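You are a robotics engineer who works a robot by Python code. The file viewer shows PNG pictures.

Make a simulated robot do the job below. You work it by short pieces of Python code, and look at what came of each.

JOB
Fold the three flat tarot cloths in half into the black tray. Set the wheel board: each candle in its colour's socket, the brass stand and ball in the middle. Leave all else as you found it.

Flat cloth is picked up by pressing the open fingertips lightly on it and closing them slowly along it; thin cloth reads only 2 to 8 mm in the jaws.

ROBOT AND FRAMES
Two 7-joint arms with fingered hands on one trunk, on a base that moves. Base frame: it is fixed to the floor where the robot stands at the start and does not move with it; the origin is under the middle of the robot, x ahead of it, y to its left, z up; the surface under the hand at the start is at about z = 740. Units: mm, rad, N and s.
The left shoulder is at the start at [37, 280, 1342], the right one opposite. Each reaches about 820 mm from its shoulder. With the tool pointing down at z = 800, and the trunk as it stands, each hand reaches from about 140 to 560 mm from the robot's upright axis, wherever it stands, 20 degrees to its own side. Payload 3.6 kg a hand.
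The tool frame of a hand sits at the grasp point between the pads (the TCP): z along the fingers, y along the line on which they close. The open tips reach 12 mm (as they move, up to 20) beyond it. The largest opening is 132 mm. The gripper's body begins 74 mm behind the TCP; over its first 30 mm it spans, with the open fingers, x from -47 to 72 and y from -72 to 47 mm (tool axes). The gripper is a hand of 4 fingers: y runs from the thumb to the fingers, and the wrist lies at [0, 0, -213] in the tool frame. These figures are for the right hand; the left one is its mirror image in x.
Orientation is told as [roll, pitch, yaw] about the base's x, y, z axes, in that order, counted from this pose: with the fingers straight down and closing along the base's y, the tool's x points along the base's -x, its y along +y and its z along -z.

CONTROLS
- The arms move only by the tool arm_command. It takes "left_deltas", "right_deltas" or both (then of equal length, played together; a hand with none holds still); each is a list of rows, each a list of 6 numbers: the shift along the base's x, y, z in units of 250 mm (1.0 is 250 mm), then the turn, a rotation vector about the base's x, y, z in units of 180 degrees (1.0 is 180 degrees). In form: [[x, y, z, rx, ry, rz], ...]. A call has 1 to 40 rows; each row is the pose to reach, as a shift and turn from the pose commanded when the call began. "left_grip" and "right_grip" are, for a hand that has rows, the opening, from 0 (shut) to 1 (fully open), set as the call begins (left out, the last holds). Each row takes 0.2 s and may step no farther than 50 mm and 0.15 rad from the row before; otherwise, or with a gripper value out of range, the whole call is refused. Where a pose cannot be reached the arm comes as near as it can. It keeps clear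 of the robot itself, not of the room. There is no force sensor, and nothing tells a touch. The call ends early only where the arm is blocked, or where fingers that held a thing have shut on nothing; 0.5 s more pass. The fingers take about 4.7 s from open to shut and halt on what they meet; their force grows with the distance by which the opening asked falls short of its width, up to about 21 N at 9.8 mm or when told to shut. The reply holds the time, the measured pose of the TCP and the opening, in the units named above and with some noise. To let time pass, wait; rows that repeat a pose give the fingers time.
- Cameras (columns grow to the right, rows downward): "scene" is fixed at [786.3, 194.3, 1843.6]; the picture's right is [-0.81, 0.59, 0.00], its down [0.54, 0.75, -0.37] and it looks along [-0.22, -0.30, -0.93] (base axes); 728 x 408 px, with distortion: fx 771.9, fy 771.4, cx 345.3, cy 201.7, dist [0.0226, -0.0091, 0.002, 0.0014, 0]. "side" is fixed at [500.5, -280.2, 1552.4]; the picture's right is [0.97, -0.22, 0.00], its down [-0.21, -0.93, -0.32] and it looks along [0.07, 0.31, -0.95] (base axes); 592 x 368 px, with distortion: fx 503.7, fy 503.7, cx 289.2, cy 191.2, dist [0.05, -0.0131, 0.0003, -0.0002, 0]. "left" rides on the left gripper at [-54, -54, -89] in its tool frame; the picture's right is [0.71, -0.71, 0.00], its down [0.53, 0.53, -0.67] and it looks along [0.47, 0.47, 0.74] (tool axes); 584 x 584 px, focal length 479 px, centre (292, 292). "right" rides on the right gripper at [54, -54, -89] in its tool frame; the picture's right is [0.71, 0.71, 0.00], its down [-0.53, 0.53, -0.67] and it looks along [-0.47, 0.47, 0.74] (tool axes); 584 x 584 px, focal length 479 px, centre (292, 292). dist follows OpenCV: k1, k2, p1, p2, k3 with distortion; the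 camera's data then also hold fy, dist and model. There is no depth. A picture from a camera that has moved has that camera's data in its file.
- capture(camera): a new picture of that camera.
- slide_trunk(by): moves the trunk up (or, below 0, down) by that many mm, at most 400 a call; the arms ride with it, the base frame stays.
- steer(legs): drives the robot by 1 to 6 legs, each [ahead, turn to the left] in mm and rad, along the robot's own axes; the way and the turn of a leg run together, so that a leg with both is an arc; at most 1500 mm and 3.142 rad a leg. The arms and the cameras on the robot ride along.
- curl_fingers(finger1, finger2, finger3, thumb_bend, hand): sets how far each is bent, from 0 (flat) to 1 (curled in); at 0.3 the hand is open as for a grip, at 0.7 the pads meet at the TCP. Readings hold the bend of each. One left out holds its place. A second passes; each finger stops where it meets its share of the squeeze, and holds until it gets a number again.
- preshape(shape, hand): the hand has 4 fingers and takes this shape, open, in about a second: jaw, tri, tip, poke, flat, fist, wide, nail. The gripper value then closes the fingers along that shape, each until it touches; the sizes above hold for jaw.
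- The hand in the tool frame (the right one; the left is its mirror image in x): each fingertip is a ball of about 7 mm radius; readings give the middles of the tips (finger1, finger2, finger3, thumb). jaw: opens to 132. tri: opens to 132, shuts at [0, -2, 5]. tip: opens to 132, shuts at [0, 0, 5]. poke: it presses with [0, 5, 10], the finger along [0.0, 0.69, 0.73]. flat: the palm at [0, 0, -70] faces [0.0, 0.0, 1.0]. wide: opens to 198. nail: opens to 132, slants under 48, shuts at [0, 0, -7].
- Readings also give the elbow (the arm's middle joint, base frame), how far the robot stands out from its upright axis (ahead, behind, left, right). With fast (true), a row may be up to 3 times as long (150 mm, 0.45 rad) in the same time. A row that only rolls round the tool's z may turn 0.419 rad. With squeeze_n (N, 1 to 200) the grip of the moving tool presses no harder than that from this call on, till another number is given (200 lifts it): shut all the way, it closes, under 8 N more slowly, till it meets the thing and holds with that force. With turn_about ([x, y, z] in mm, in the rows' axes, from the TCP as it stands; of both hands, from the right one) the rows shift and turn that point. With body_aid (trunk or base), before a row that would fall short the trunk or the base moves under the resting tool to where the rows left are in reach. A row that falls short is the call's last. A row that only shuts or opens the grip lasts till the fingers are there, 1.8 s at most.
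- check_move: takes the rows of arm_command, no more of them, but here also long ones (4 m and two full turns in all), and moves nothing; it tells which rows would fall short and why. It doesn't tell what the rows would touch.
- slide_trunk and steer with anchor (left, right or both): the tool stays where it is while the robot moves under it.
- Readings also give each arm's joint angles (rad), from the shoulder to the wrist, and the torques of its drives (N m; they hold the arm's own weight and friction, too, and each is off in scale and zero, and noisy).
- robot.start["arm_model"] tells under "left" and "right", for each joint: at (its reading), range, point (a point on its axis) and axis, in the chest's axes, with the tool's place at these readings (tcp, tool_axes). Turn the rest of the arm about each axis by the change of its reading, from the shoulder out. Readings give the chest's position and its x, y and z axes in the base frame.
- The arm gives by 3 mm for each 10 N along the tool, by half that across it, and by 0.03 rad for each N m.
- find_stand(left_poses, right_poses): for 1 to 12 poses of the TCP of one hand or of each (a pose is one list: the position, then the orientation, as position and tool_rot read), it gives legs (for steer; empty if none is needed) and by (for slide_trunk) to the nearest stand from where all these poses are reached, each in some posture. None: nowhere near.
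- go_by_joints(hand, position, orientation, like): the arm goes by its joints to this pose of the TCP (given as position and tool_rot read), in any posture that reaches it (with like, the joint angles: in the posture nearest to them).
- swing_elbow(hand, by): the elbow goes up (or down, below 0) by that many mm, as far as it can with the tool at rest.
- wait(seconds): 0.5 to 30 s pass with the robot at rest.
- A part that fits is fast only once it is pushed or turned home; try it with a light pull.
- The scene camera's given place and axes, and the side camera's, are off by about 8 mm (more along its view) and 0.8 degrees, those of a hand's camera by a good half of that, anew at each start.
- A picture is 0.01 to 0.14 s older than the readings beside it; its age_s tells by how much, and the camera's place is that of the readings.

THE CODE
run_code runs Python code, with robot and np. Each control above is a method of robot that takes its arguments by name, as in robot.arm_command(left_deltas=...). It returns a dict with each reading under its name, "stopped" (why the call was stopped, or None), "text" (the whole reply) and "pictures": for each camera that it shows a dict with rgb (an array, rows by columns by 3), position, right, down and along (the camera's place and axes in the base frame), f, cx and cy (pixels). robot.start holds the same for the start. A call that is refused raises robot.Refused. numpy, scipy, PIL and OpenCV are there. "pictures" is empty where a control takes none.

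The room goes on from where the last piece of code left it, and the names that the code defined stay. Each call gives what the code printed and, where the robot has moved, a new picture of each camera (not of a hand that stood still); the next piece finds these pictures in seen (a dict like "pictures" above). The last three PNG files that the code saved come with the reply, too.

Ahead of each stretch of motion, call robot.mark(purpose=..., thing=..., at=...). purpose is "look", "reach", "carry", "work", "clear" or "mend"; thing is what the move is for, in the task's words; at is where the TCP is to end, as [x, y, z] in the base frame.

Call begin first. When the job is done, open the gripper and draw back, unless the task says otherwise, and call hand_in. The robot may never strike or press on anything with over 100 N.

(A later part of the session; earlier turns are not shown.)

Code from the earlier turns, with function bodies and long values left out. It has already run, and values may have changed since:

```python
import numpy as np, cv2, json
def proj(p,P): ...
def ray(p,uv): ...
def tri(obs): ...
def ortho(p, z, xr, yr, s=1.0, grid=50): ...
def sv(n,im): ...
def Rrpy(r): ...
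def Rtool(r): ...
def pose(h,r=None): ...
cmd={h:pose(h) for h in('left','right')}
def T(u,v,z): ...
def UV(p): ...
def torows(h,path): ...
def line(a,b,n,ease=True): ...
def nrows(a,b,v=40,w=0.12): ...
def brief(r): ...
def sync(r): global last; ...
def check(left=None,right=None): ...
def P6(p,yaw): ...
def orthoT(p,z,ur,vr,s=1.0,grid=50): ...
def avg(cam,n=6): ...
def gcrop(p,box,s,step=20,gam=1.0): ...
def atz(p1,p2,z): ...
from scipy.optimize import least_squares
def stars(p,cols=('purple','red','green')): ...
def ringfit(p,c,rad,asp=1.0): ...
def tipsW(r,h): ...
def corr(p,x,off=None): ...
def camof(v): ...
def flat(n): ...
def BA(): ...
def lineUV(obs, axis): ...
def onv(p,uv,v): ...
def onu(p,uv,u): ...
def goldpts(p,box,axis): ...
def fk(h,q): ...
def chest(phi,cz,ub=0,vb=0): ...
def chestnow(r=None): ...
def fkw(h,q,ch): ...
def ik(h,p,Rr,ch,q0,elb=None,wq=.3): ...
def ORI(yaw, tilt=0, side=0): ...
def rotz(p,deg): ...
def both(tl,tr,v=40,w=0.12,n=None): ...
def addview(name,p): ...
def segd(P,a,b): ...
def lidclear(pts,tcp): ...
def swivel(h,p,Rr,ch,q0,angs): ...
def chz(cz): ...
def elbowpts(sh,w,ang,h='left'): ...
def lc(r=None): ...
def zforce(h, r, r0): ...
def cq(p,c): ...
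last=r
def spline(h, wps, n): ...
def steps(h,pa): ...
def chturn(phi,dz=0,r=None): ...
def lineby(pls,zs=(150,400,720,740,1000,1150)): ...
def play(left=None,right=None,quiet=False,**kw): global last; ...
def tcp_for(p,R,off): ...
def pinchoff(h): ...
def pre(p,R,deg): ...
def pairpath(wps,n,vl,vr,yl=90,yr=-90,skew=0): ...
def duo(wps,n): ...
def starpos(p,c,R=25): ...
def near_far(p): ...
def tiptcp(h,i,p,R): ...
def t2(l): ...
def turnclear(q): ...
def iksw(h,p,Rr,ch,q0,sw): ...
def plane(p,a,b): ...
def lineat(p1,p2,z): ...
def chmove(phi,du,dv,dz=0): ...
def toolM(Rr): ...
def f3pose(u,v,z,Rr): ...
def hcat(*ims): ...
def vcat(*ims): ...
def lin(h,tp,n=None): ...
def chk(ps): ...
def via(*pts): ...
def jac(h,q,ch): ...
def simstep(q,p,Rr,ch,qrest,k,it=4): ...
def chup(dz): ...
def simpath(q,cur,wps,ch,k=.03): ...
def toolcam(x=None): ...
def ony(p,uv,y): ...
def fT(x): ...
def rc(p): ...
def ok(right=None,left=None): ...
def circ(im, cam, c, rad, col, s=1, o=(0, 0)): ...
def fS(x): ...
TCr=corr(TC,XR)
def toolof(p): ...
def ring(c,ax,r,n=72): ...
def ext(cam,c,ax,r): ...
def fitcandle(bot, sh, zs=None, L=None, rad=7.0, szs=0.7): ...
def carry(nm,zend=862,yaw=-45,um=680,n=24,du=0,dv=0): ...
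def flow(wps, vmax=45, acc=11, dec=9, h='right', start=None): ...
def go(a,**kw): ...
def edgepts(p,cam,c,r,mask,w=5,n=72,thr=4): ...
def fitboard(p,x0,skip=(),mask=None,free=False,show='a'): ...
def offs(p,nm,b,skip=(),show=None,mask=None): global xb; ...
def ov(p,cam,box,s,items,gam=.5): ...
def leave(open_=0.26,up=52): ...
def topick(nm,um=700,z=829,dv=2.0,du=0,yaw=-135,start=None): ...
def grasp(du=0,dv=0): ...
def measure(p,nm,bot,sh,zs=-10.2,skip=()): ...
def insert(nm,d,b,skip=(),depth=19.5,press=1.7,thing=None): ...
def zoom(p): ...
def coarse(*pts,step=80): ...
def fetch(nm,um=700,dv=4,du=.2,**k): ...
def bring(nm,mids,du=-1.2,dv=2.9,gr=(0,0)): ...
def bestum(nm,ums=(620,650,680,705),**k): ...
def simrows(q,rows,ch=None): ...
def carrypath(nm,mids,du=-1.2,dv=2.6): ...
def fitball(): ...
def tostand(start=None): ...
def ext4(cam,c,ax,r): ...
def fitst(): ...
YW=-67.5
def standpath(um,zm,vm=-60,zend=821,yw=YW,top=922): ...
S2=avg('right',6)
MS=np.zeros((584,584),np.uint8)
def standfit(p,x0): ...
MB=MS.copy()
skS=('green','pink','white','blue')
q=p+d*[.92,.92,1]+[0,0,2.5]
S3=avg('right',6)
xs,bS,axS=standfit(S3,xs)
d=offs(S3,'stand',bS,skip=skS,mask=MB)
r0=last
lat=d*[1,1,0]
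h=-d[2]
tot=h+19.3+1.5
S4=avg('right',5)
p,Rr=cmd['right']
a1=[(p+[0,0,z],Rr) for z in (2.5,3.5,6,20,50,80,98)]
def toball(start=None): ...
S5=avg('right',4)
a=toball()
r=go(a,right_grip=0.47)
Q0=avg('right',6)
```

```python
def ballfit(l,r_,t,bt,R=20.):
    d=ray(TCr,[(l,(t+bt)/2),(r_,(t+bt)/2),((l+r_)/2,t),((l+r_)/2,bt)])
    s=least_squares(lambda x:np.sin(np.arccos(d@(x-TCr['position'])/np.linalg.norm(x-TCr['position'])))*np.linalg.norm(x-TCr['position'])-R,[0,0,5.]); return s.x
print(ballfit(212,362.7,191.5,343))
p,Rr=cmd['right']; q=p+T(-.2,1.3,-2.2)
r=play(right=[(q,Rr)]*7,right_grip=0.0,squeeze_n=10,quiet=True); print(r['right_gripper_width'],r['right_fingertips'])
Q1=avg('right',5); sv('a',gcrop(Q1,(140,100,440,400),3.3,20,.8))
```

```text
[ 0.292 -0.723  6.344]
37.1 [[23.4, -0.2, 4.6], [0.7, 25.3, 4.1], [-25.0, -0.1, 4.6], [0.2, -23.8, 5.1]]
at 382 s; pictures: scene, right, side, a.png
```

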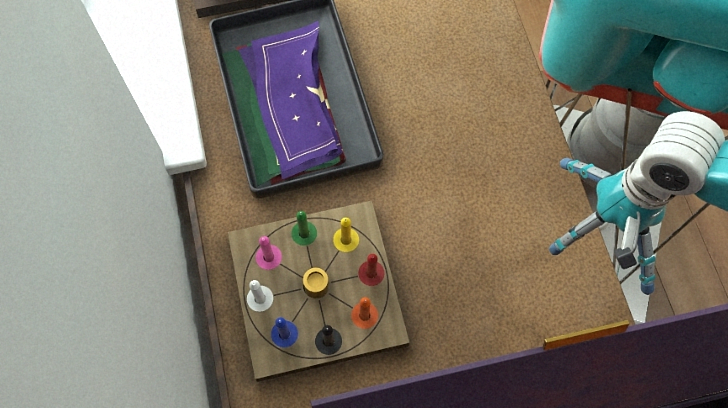

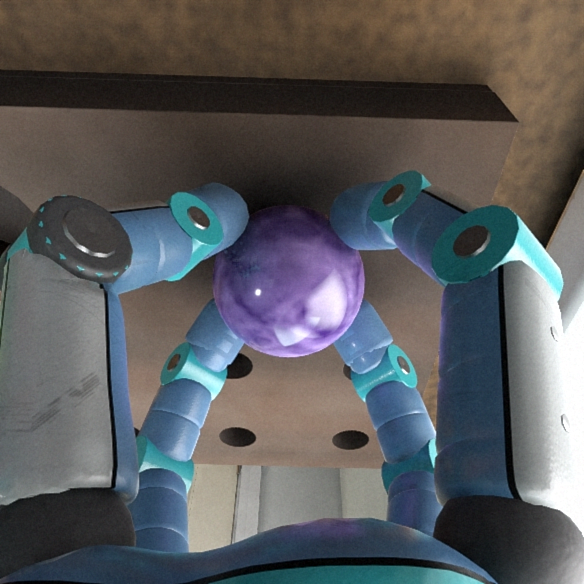

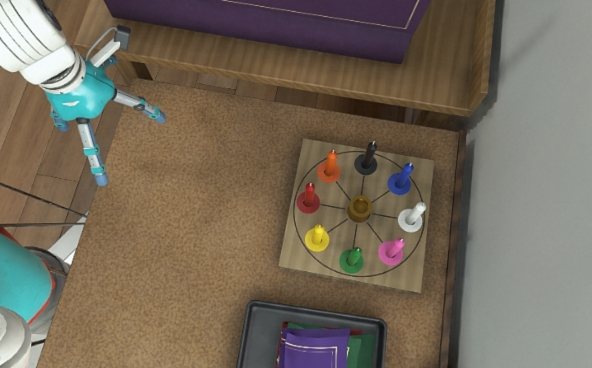

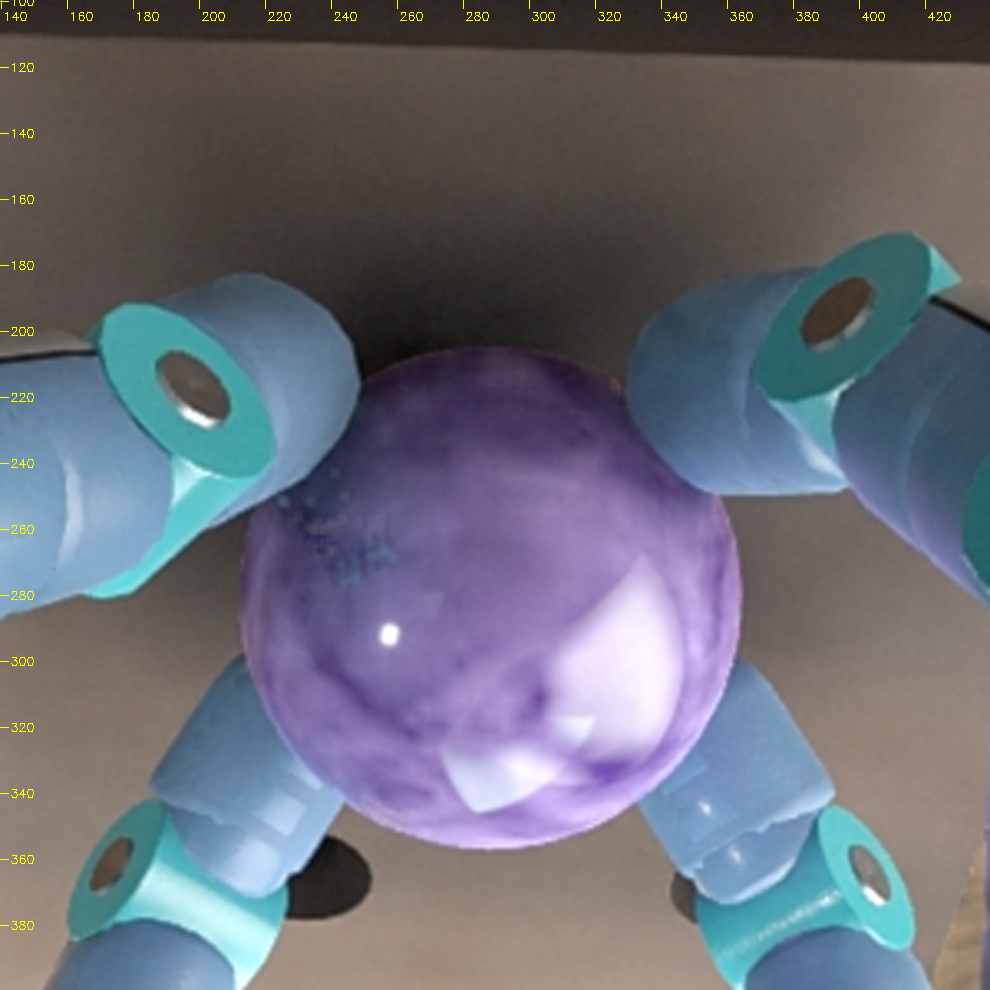

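```python
bb=ballfit(212.7,364.3,204.5,357); print(bb)
u0,v0,z0=UV(cmd['right'][0]); tgt=T(638.8,177.5,813.8+5)-toolM(ORI(YW))@bb-T(1.4,-.5,-1.2); u1,v1,z1=UV(tgt); print(u1,v1,z1)
def ballpath(um,zm,top=903):
    return flow([(u0,v0,z0+22,-135),(u0,v0+14,832,-134),((u0+um)/2,-240,zm-4,-120),(um,-70,zm,-96),((um+u1)/2,40,top-6,-80),(u1,v1-55,top,YW-3),(u1,v1-3,884,YW),(u1,v1,862,YW),(u1,v1,z1,YW)],vmax=42)
for um,zm in ((660,860),(690,860),(710,880)):
    a=ballpath(um,zm); t=chk(a+[(a[-1][0]-[0,0,8],a[-1][1])]); print(um,zm,t[:90])
    if t.startswith('every'): break
print([UV(p).round().tolist() for p,_ in a[-10:]])
robot.mark(purpose="carry",thing="ball onto the brass stand",at=list(map(float,tgt-[0,0,5])))
r=go(a); print(r['right_joint angles'])
Q2=avg('right',6); sv('a',gcrop(Q2,(170,120,420,380),3.8,10,.6))
```

```text
[-0.948  0.984  3.347]
636.1278774998549 178.4989702426935 823.3468244388278
660 860 every row is in reach
[[656.0, -31.0, 870.0], [652.0, 6.0, 887.0], [647.0, 44.0, 897.0], [641.0, 84.0, 901.0], [636.0, 124.0, 903.0], [636.0, 162.0, 894.0], [636.0, 178.0, 870.0], [636.0, 178.0, 846.0], [636.0, 178.0, 830.0], [636.0, 178.0, 823.0]]
t 386.1 stopped None base [13.1, -25.6, 0.643] chest [24.1, -17.6, 1061.9]
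  left [320.4, 105.0, 873.1] uv [255.829 219.619 873.1  ] [-0.124, 0.012, 1.389] w 130.7 elb [167.0, 368.1, 1129.9]
  right [656.0, -78.2, 821.6] uv [635.991 178.793 821.6  ] [0.002, -0.002, -1.572] w 36.7 elb [511.9, -330.2, 1036.1]
[0.942, 1.267, -0.815, 1.611, 1.461, -1.585, 1.157]
at 386 s; pictures: scene, right, side, a.png
```

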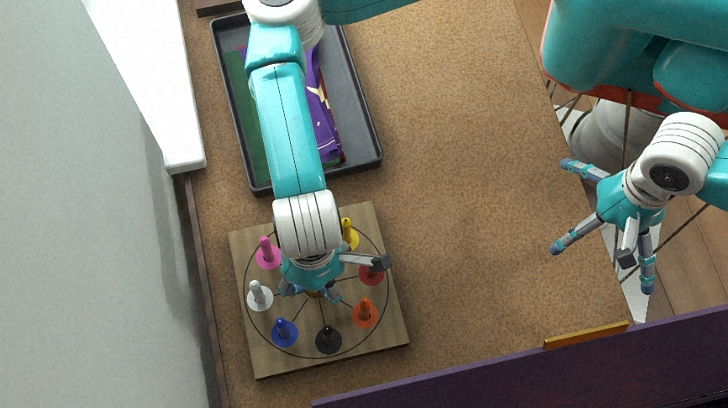

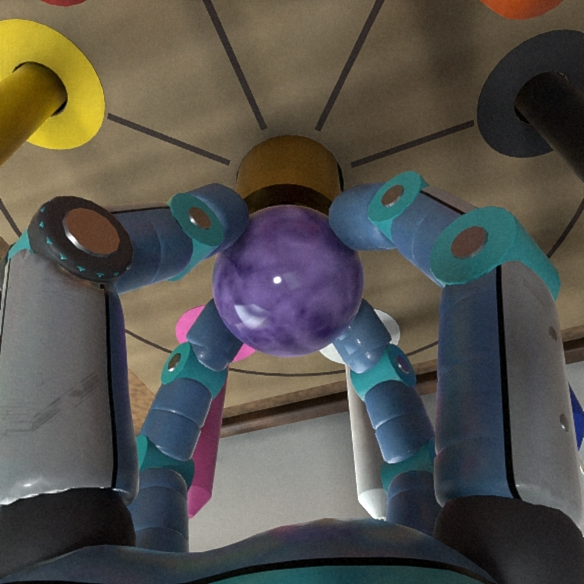

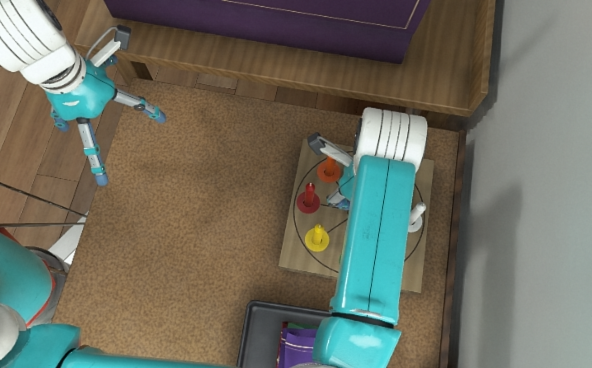

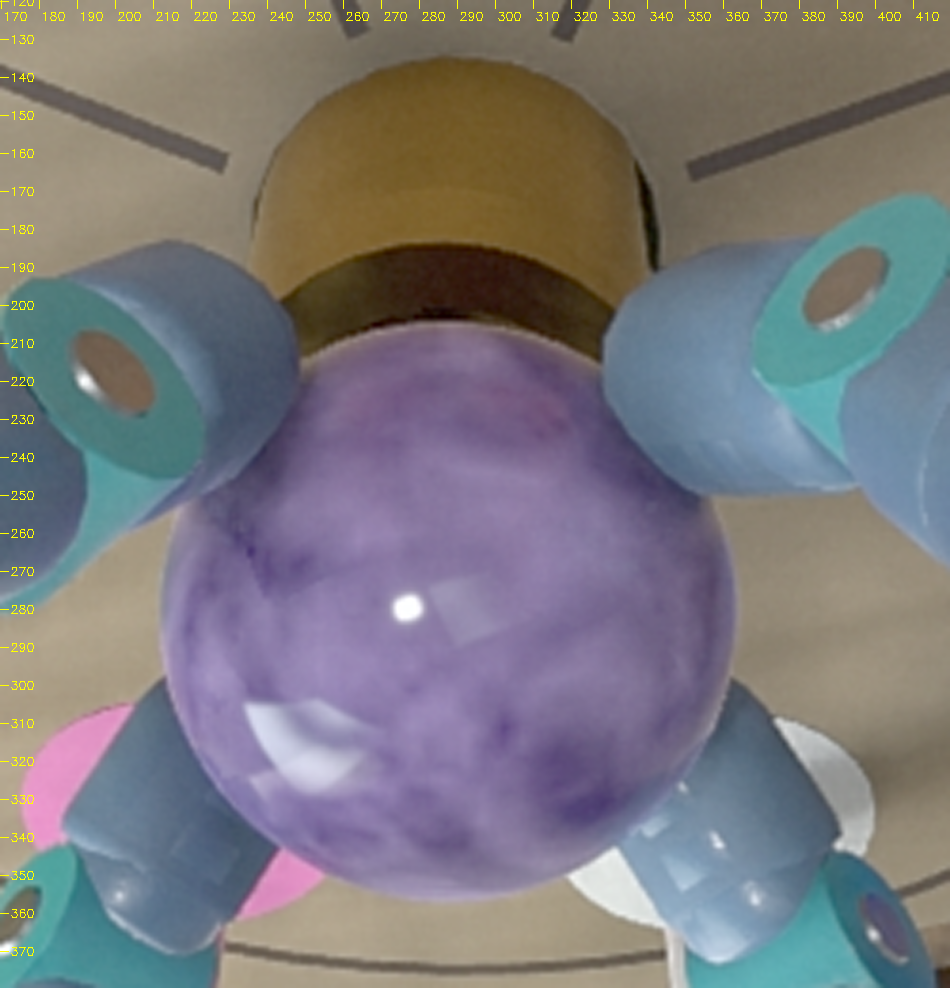

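```python
bb=ballfit(212,364,204,356.6)
MQ=MB.copy(); cv2.fillPoly(MQ,[np.array([(0,480),(20,230),(70,185),(180,180),(240,175),(340,175),(420,165),(500,195),(570,260),(584,584),(0,584)])],1)
d=offs(Q2,'stand',bb,skip=skS+('stand',),mask=MQ); seat=-19.3+48.2+16.1; dz=d[2]+seat; print('lateral',UV(d)[:2],'dz',dz)
r0=last; p,Rr=cmd['right']; lat=d*[1,1,0]
a=[(p+lat+[0,0,z],Rr) for z in (dz*.4,dz*.85,dz-1.2)]
robot.mark(purpose="work",thing="ball onto the brass stand",at=list(map(float,a[-1][0])))
r=go(a,quiet=True); print('dz',round(r['right_position'][2]-r0['right_position'][2],2),'F',zforce('right',r,r0).round(1),r['right_gripper_width'])
Q3=avg('right',5); d=offs(Q3,'stand',bb,skip=skS+('stand',),mask=MQ); print('ball above board',-d[2]); sv('a',gcrop(Q3,(170,120,420,380),3.8,10,.6))
```

```text
board [ -0.797   0.79  768.94    0.001  18.906  18.28 ] {'yellow': 44, 'black': 45} med 0.06
need (u,v,z) [  0.17  -0.08 -50.  ] told-cmd [ 1.18 -0.19 -1.13]
lateral [ 0.167 -0.083] dz -5.004941197600374
dz -5.2 F [-0.5  0.   1.7] 36.7
board [ -0.666   0.565 768.735   0.001  18.9    18.28 ] {'yellow': 43, 'black': 43} med 0.04
need (u,v,z) [ -0.3    0.49 -44.88] told-cmd [ 1.61 -0.9  -0.26]
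ball above board 44.879912512161695
at 387 s; pictures: scene, right, side, a.png
```

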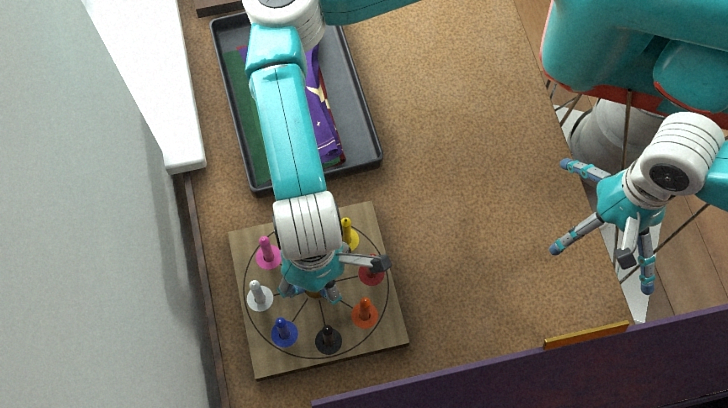

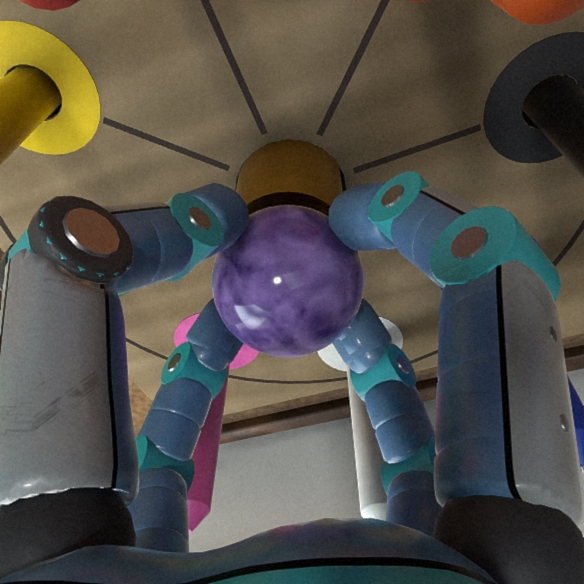

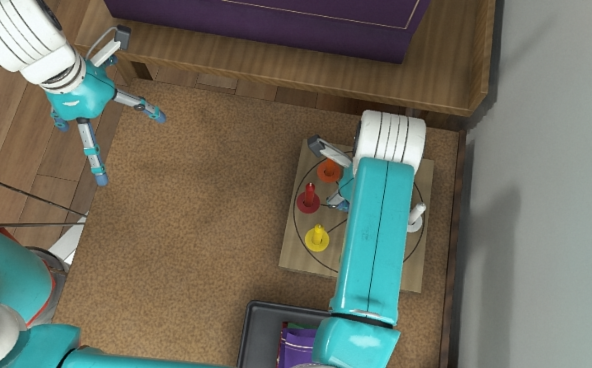

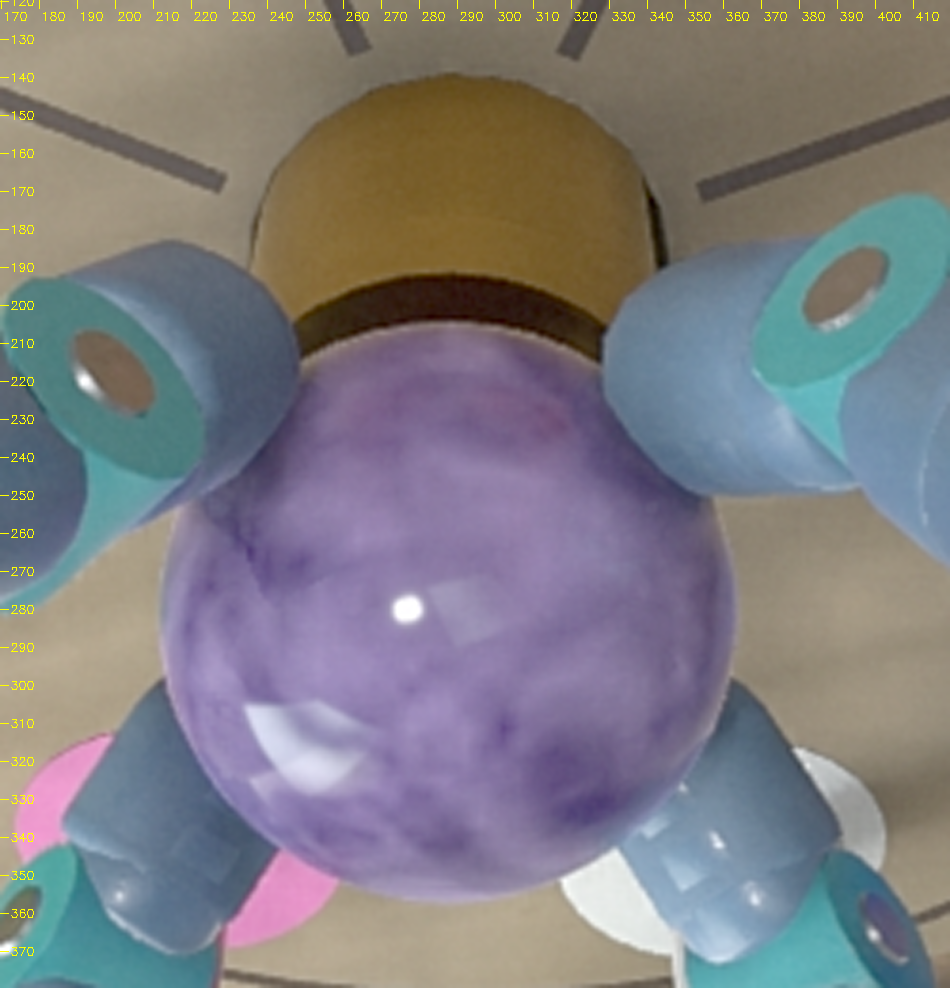

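```python
p,Rr=cmd['right']; a1=[(p+[0,0,z],Rr) for z in (1,1.5,2,5,20,48,72,86)]
a2=flow([(590,90,925,-72),(520,-40,930,-85)],start=a1[-1],vmax=35)
assert ok(a1+a2)
robot.mark(purpose="clear",thing="ball on the brass stand",at=list(map(float,a2[-1][0])))
r=go(a1,right_grip=0.43,quiet=True); Q4=avg('right',4); sv('b',Q4['rgb'])
r=go(flow([(590,90,925,-72),(520,-40,930,-85)],vmax=35),right_grip=1.0); lc()
Z0={c:avg(c,5) for c in ('scene','side','right')}
sv('a',gcrop(Z0['scene'],(190,0,450,390),2.6,0,.8))
```

```text
t 391.3 stopped None base [13.1, -25.6, 0.643] chest [23.7, -17.8, 1061.9]
  left [320.1, 104.9, 873.1] uv [255.59  219.412 873.1  ] [-0.124, 0.012, 1.389] w 130.7 elb [167.0, 368.1, 1129.9]
  right [465.2, -236.0, 928.6] uv [520.102 -40.011 928.6  ] [0.002, -0.001, -1.876] w 131.8 elb [312.0, -455.1, 1255.9]
  lid clear 28 elbow uv [  13.  404. 1130.] swivel -12 q [1.81, 0.295, -1.4, 1.799, -1.55, 1.333, 1.051]
at 391 s; pictures: scene, right, side, b.png, a.png
```

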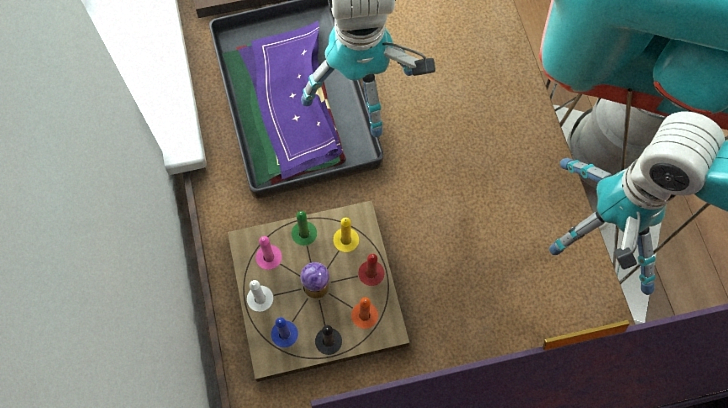

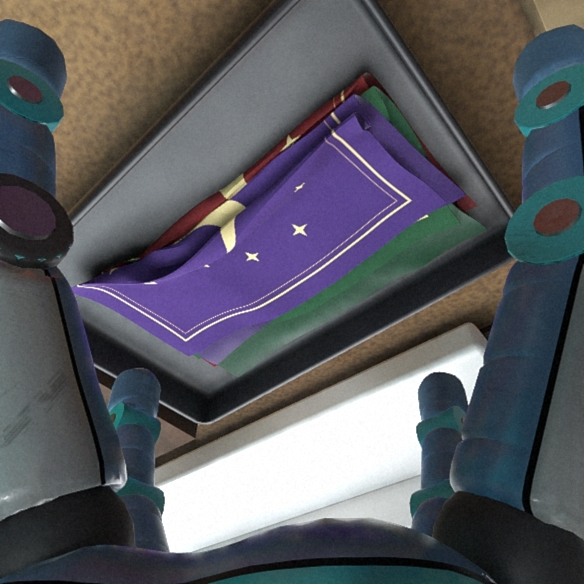

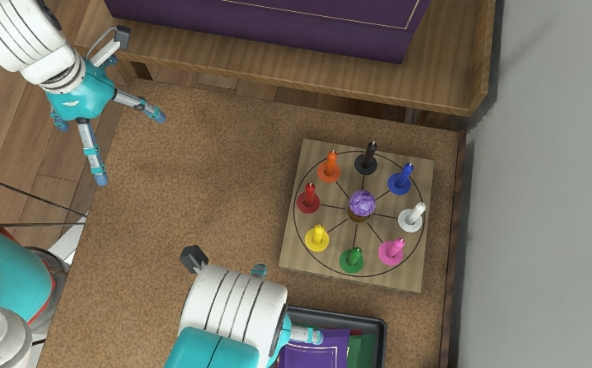

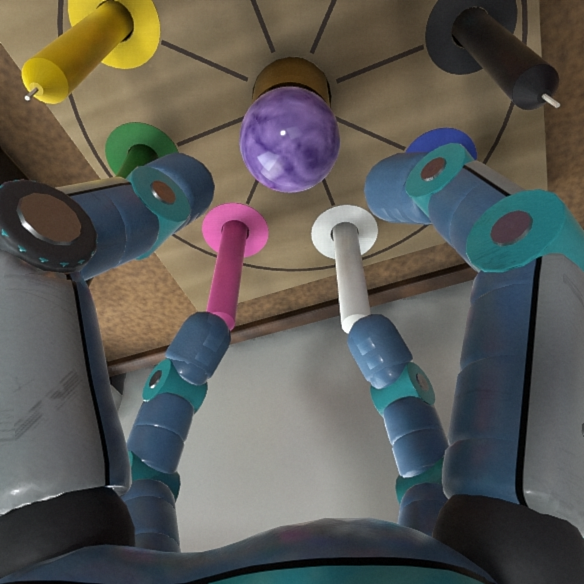

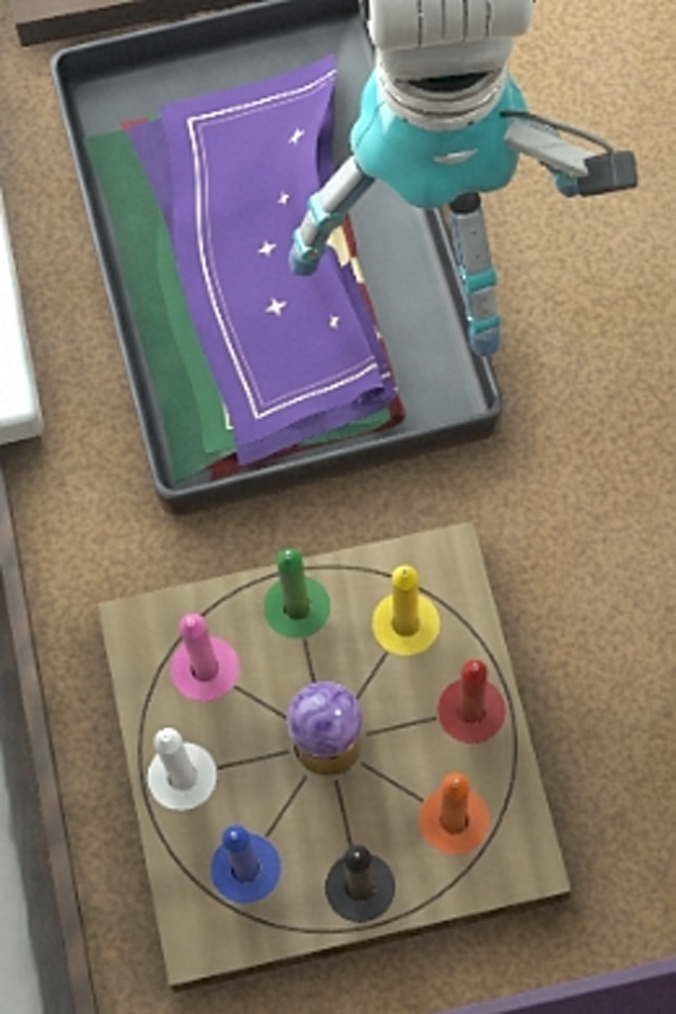

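```python
st=robot.start['pictures']
sv('a',vcat(st['scene']['rgb'],Z0['scene']['rgb'],((st['scene']['rgb'].astype(int)+Z0['scene']['rgb'])//2).astype(np.uint8)))
sv('b',((st['side']['rgb'].astype(int)+Z0['side']['rgb'])//2).astype(np.uint8))
Sz=cq(Z0['scene'],'scene'); Rz=rc(Z0['right'])
print('purple fold tip',t2([(Sz,(318.5,21.5)),(Rz,(74,287))]))
```

```text
purple fold tip (array([ 534.1, -262.4,  758.6]), array([2.6, 2.6]))
at 391 s; pictures: a.png, b.png
```

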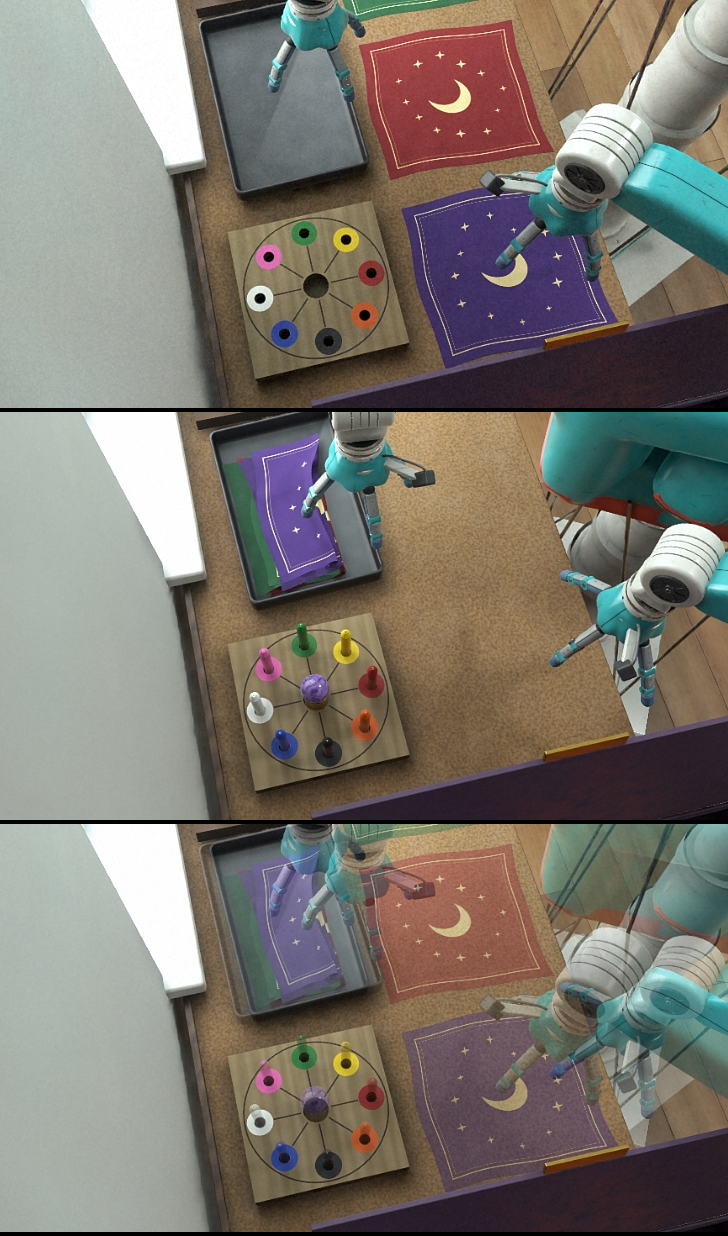

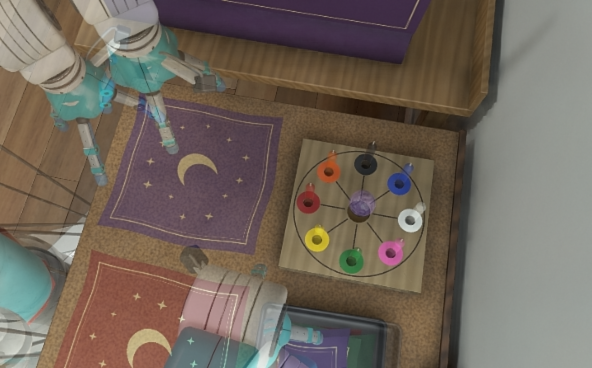

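Request:
hand_in()

```text
Handed in.
```

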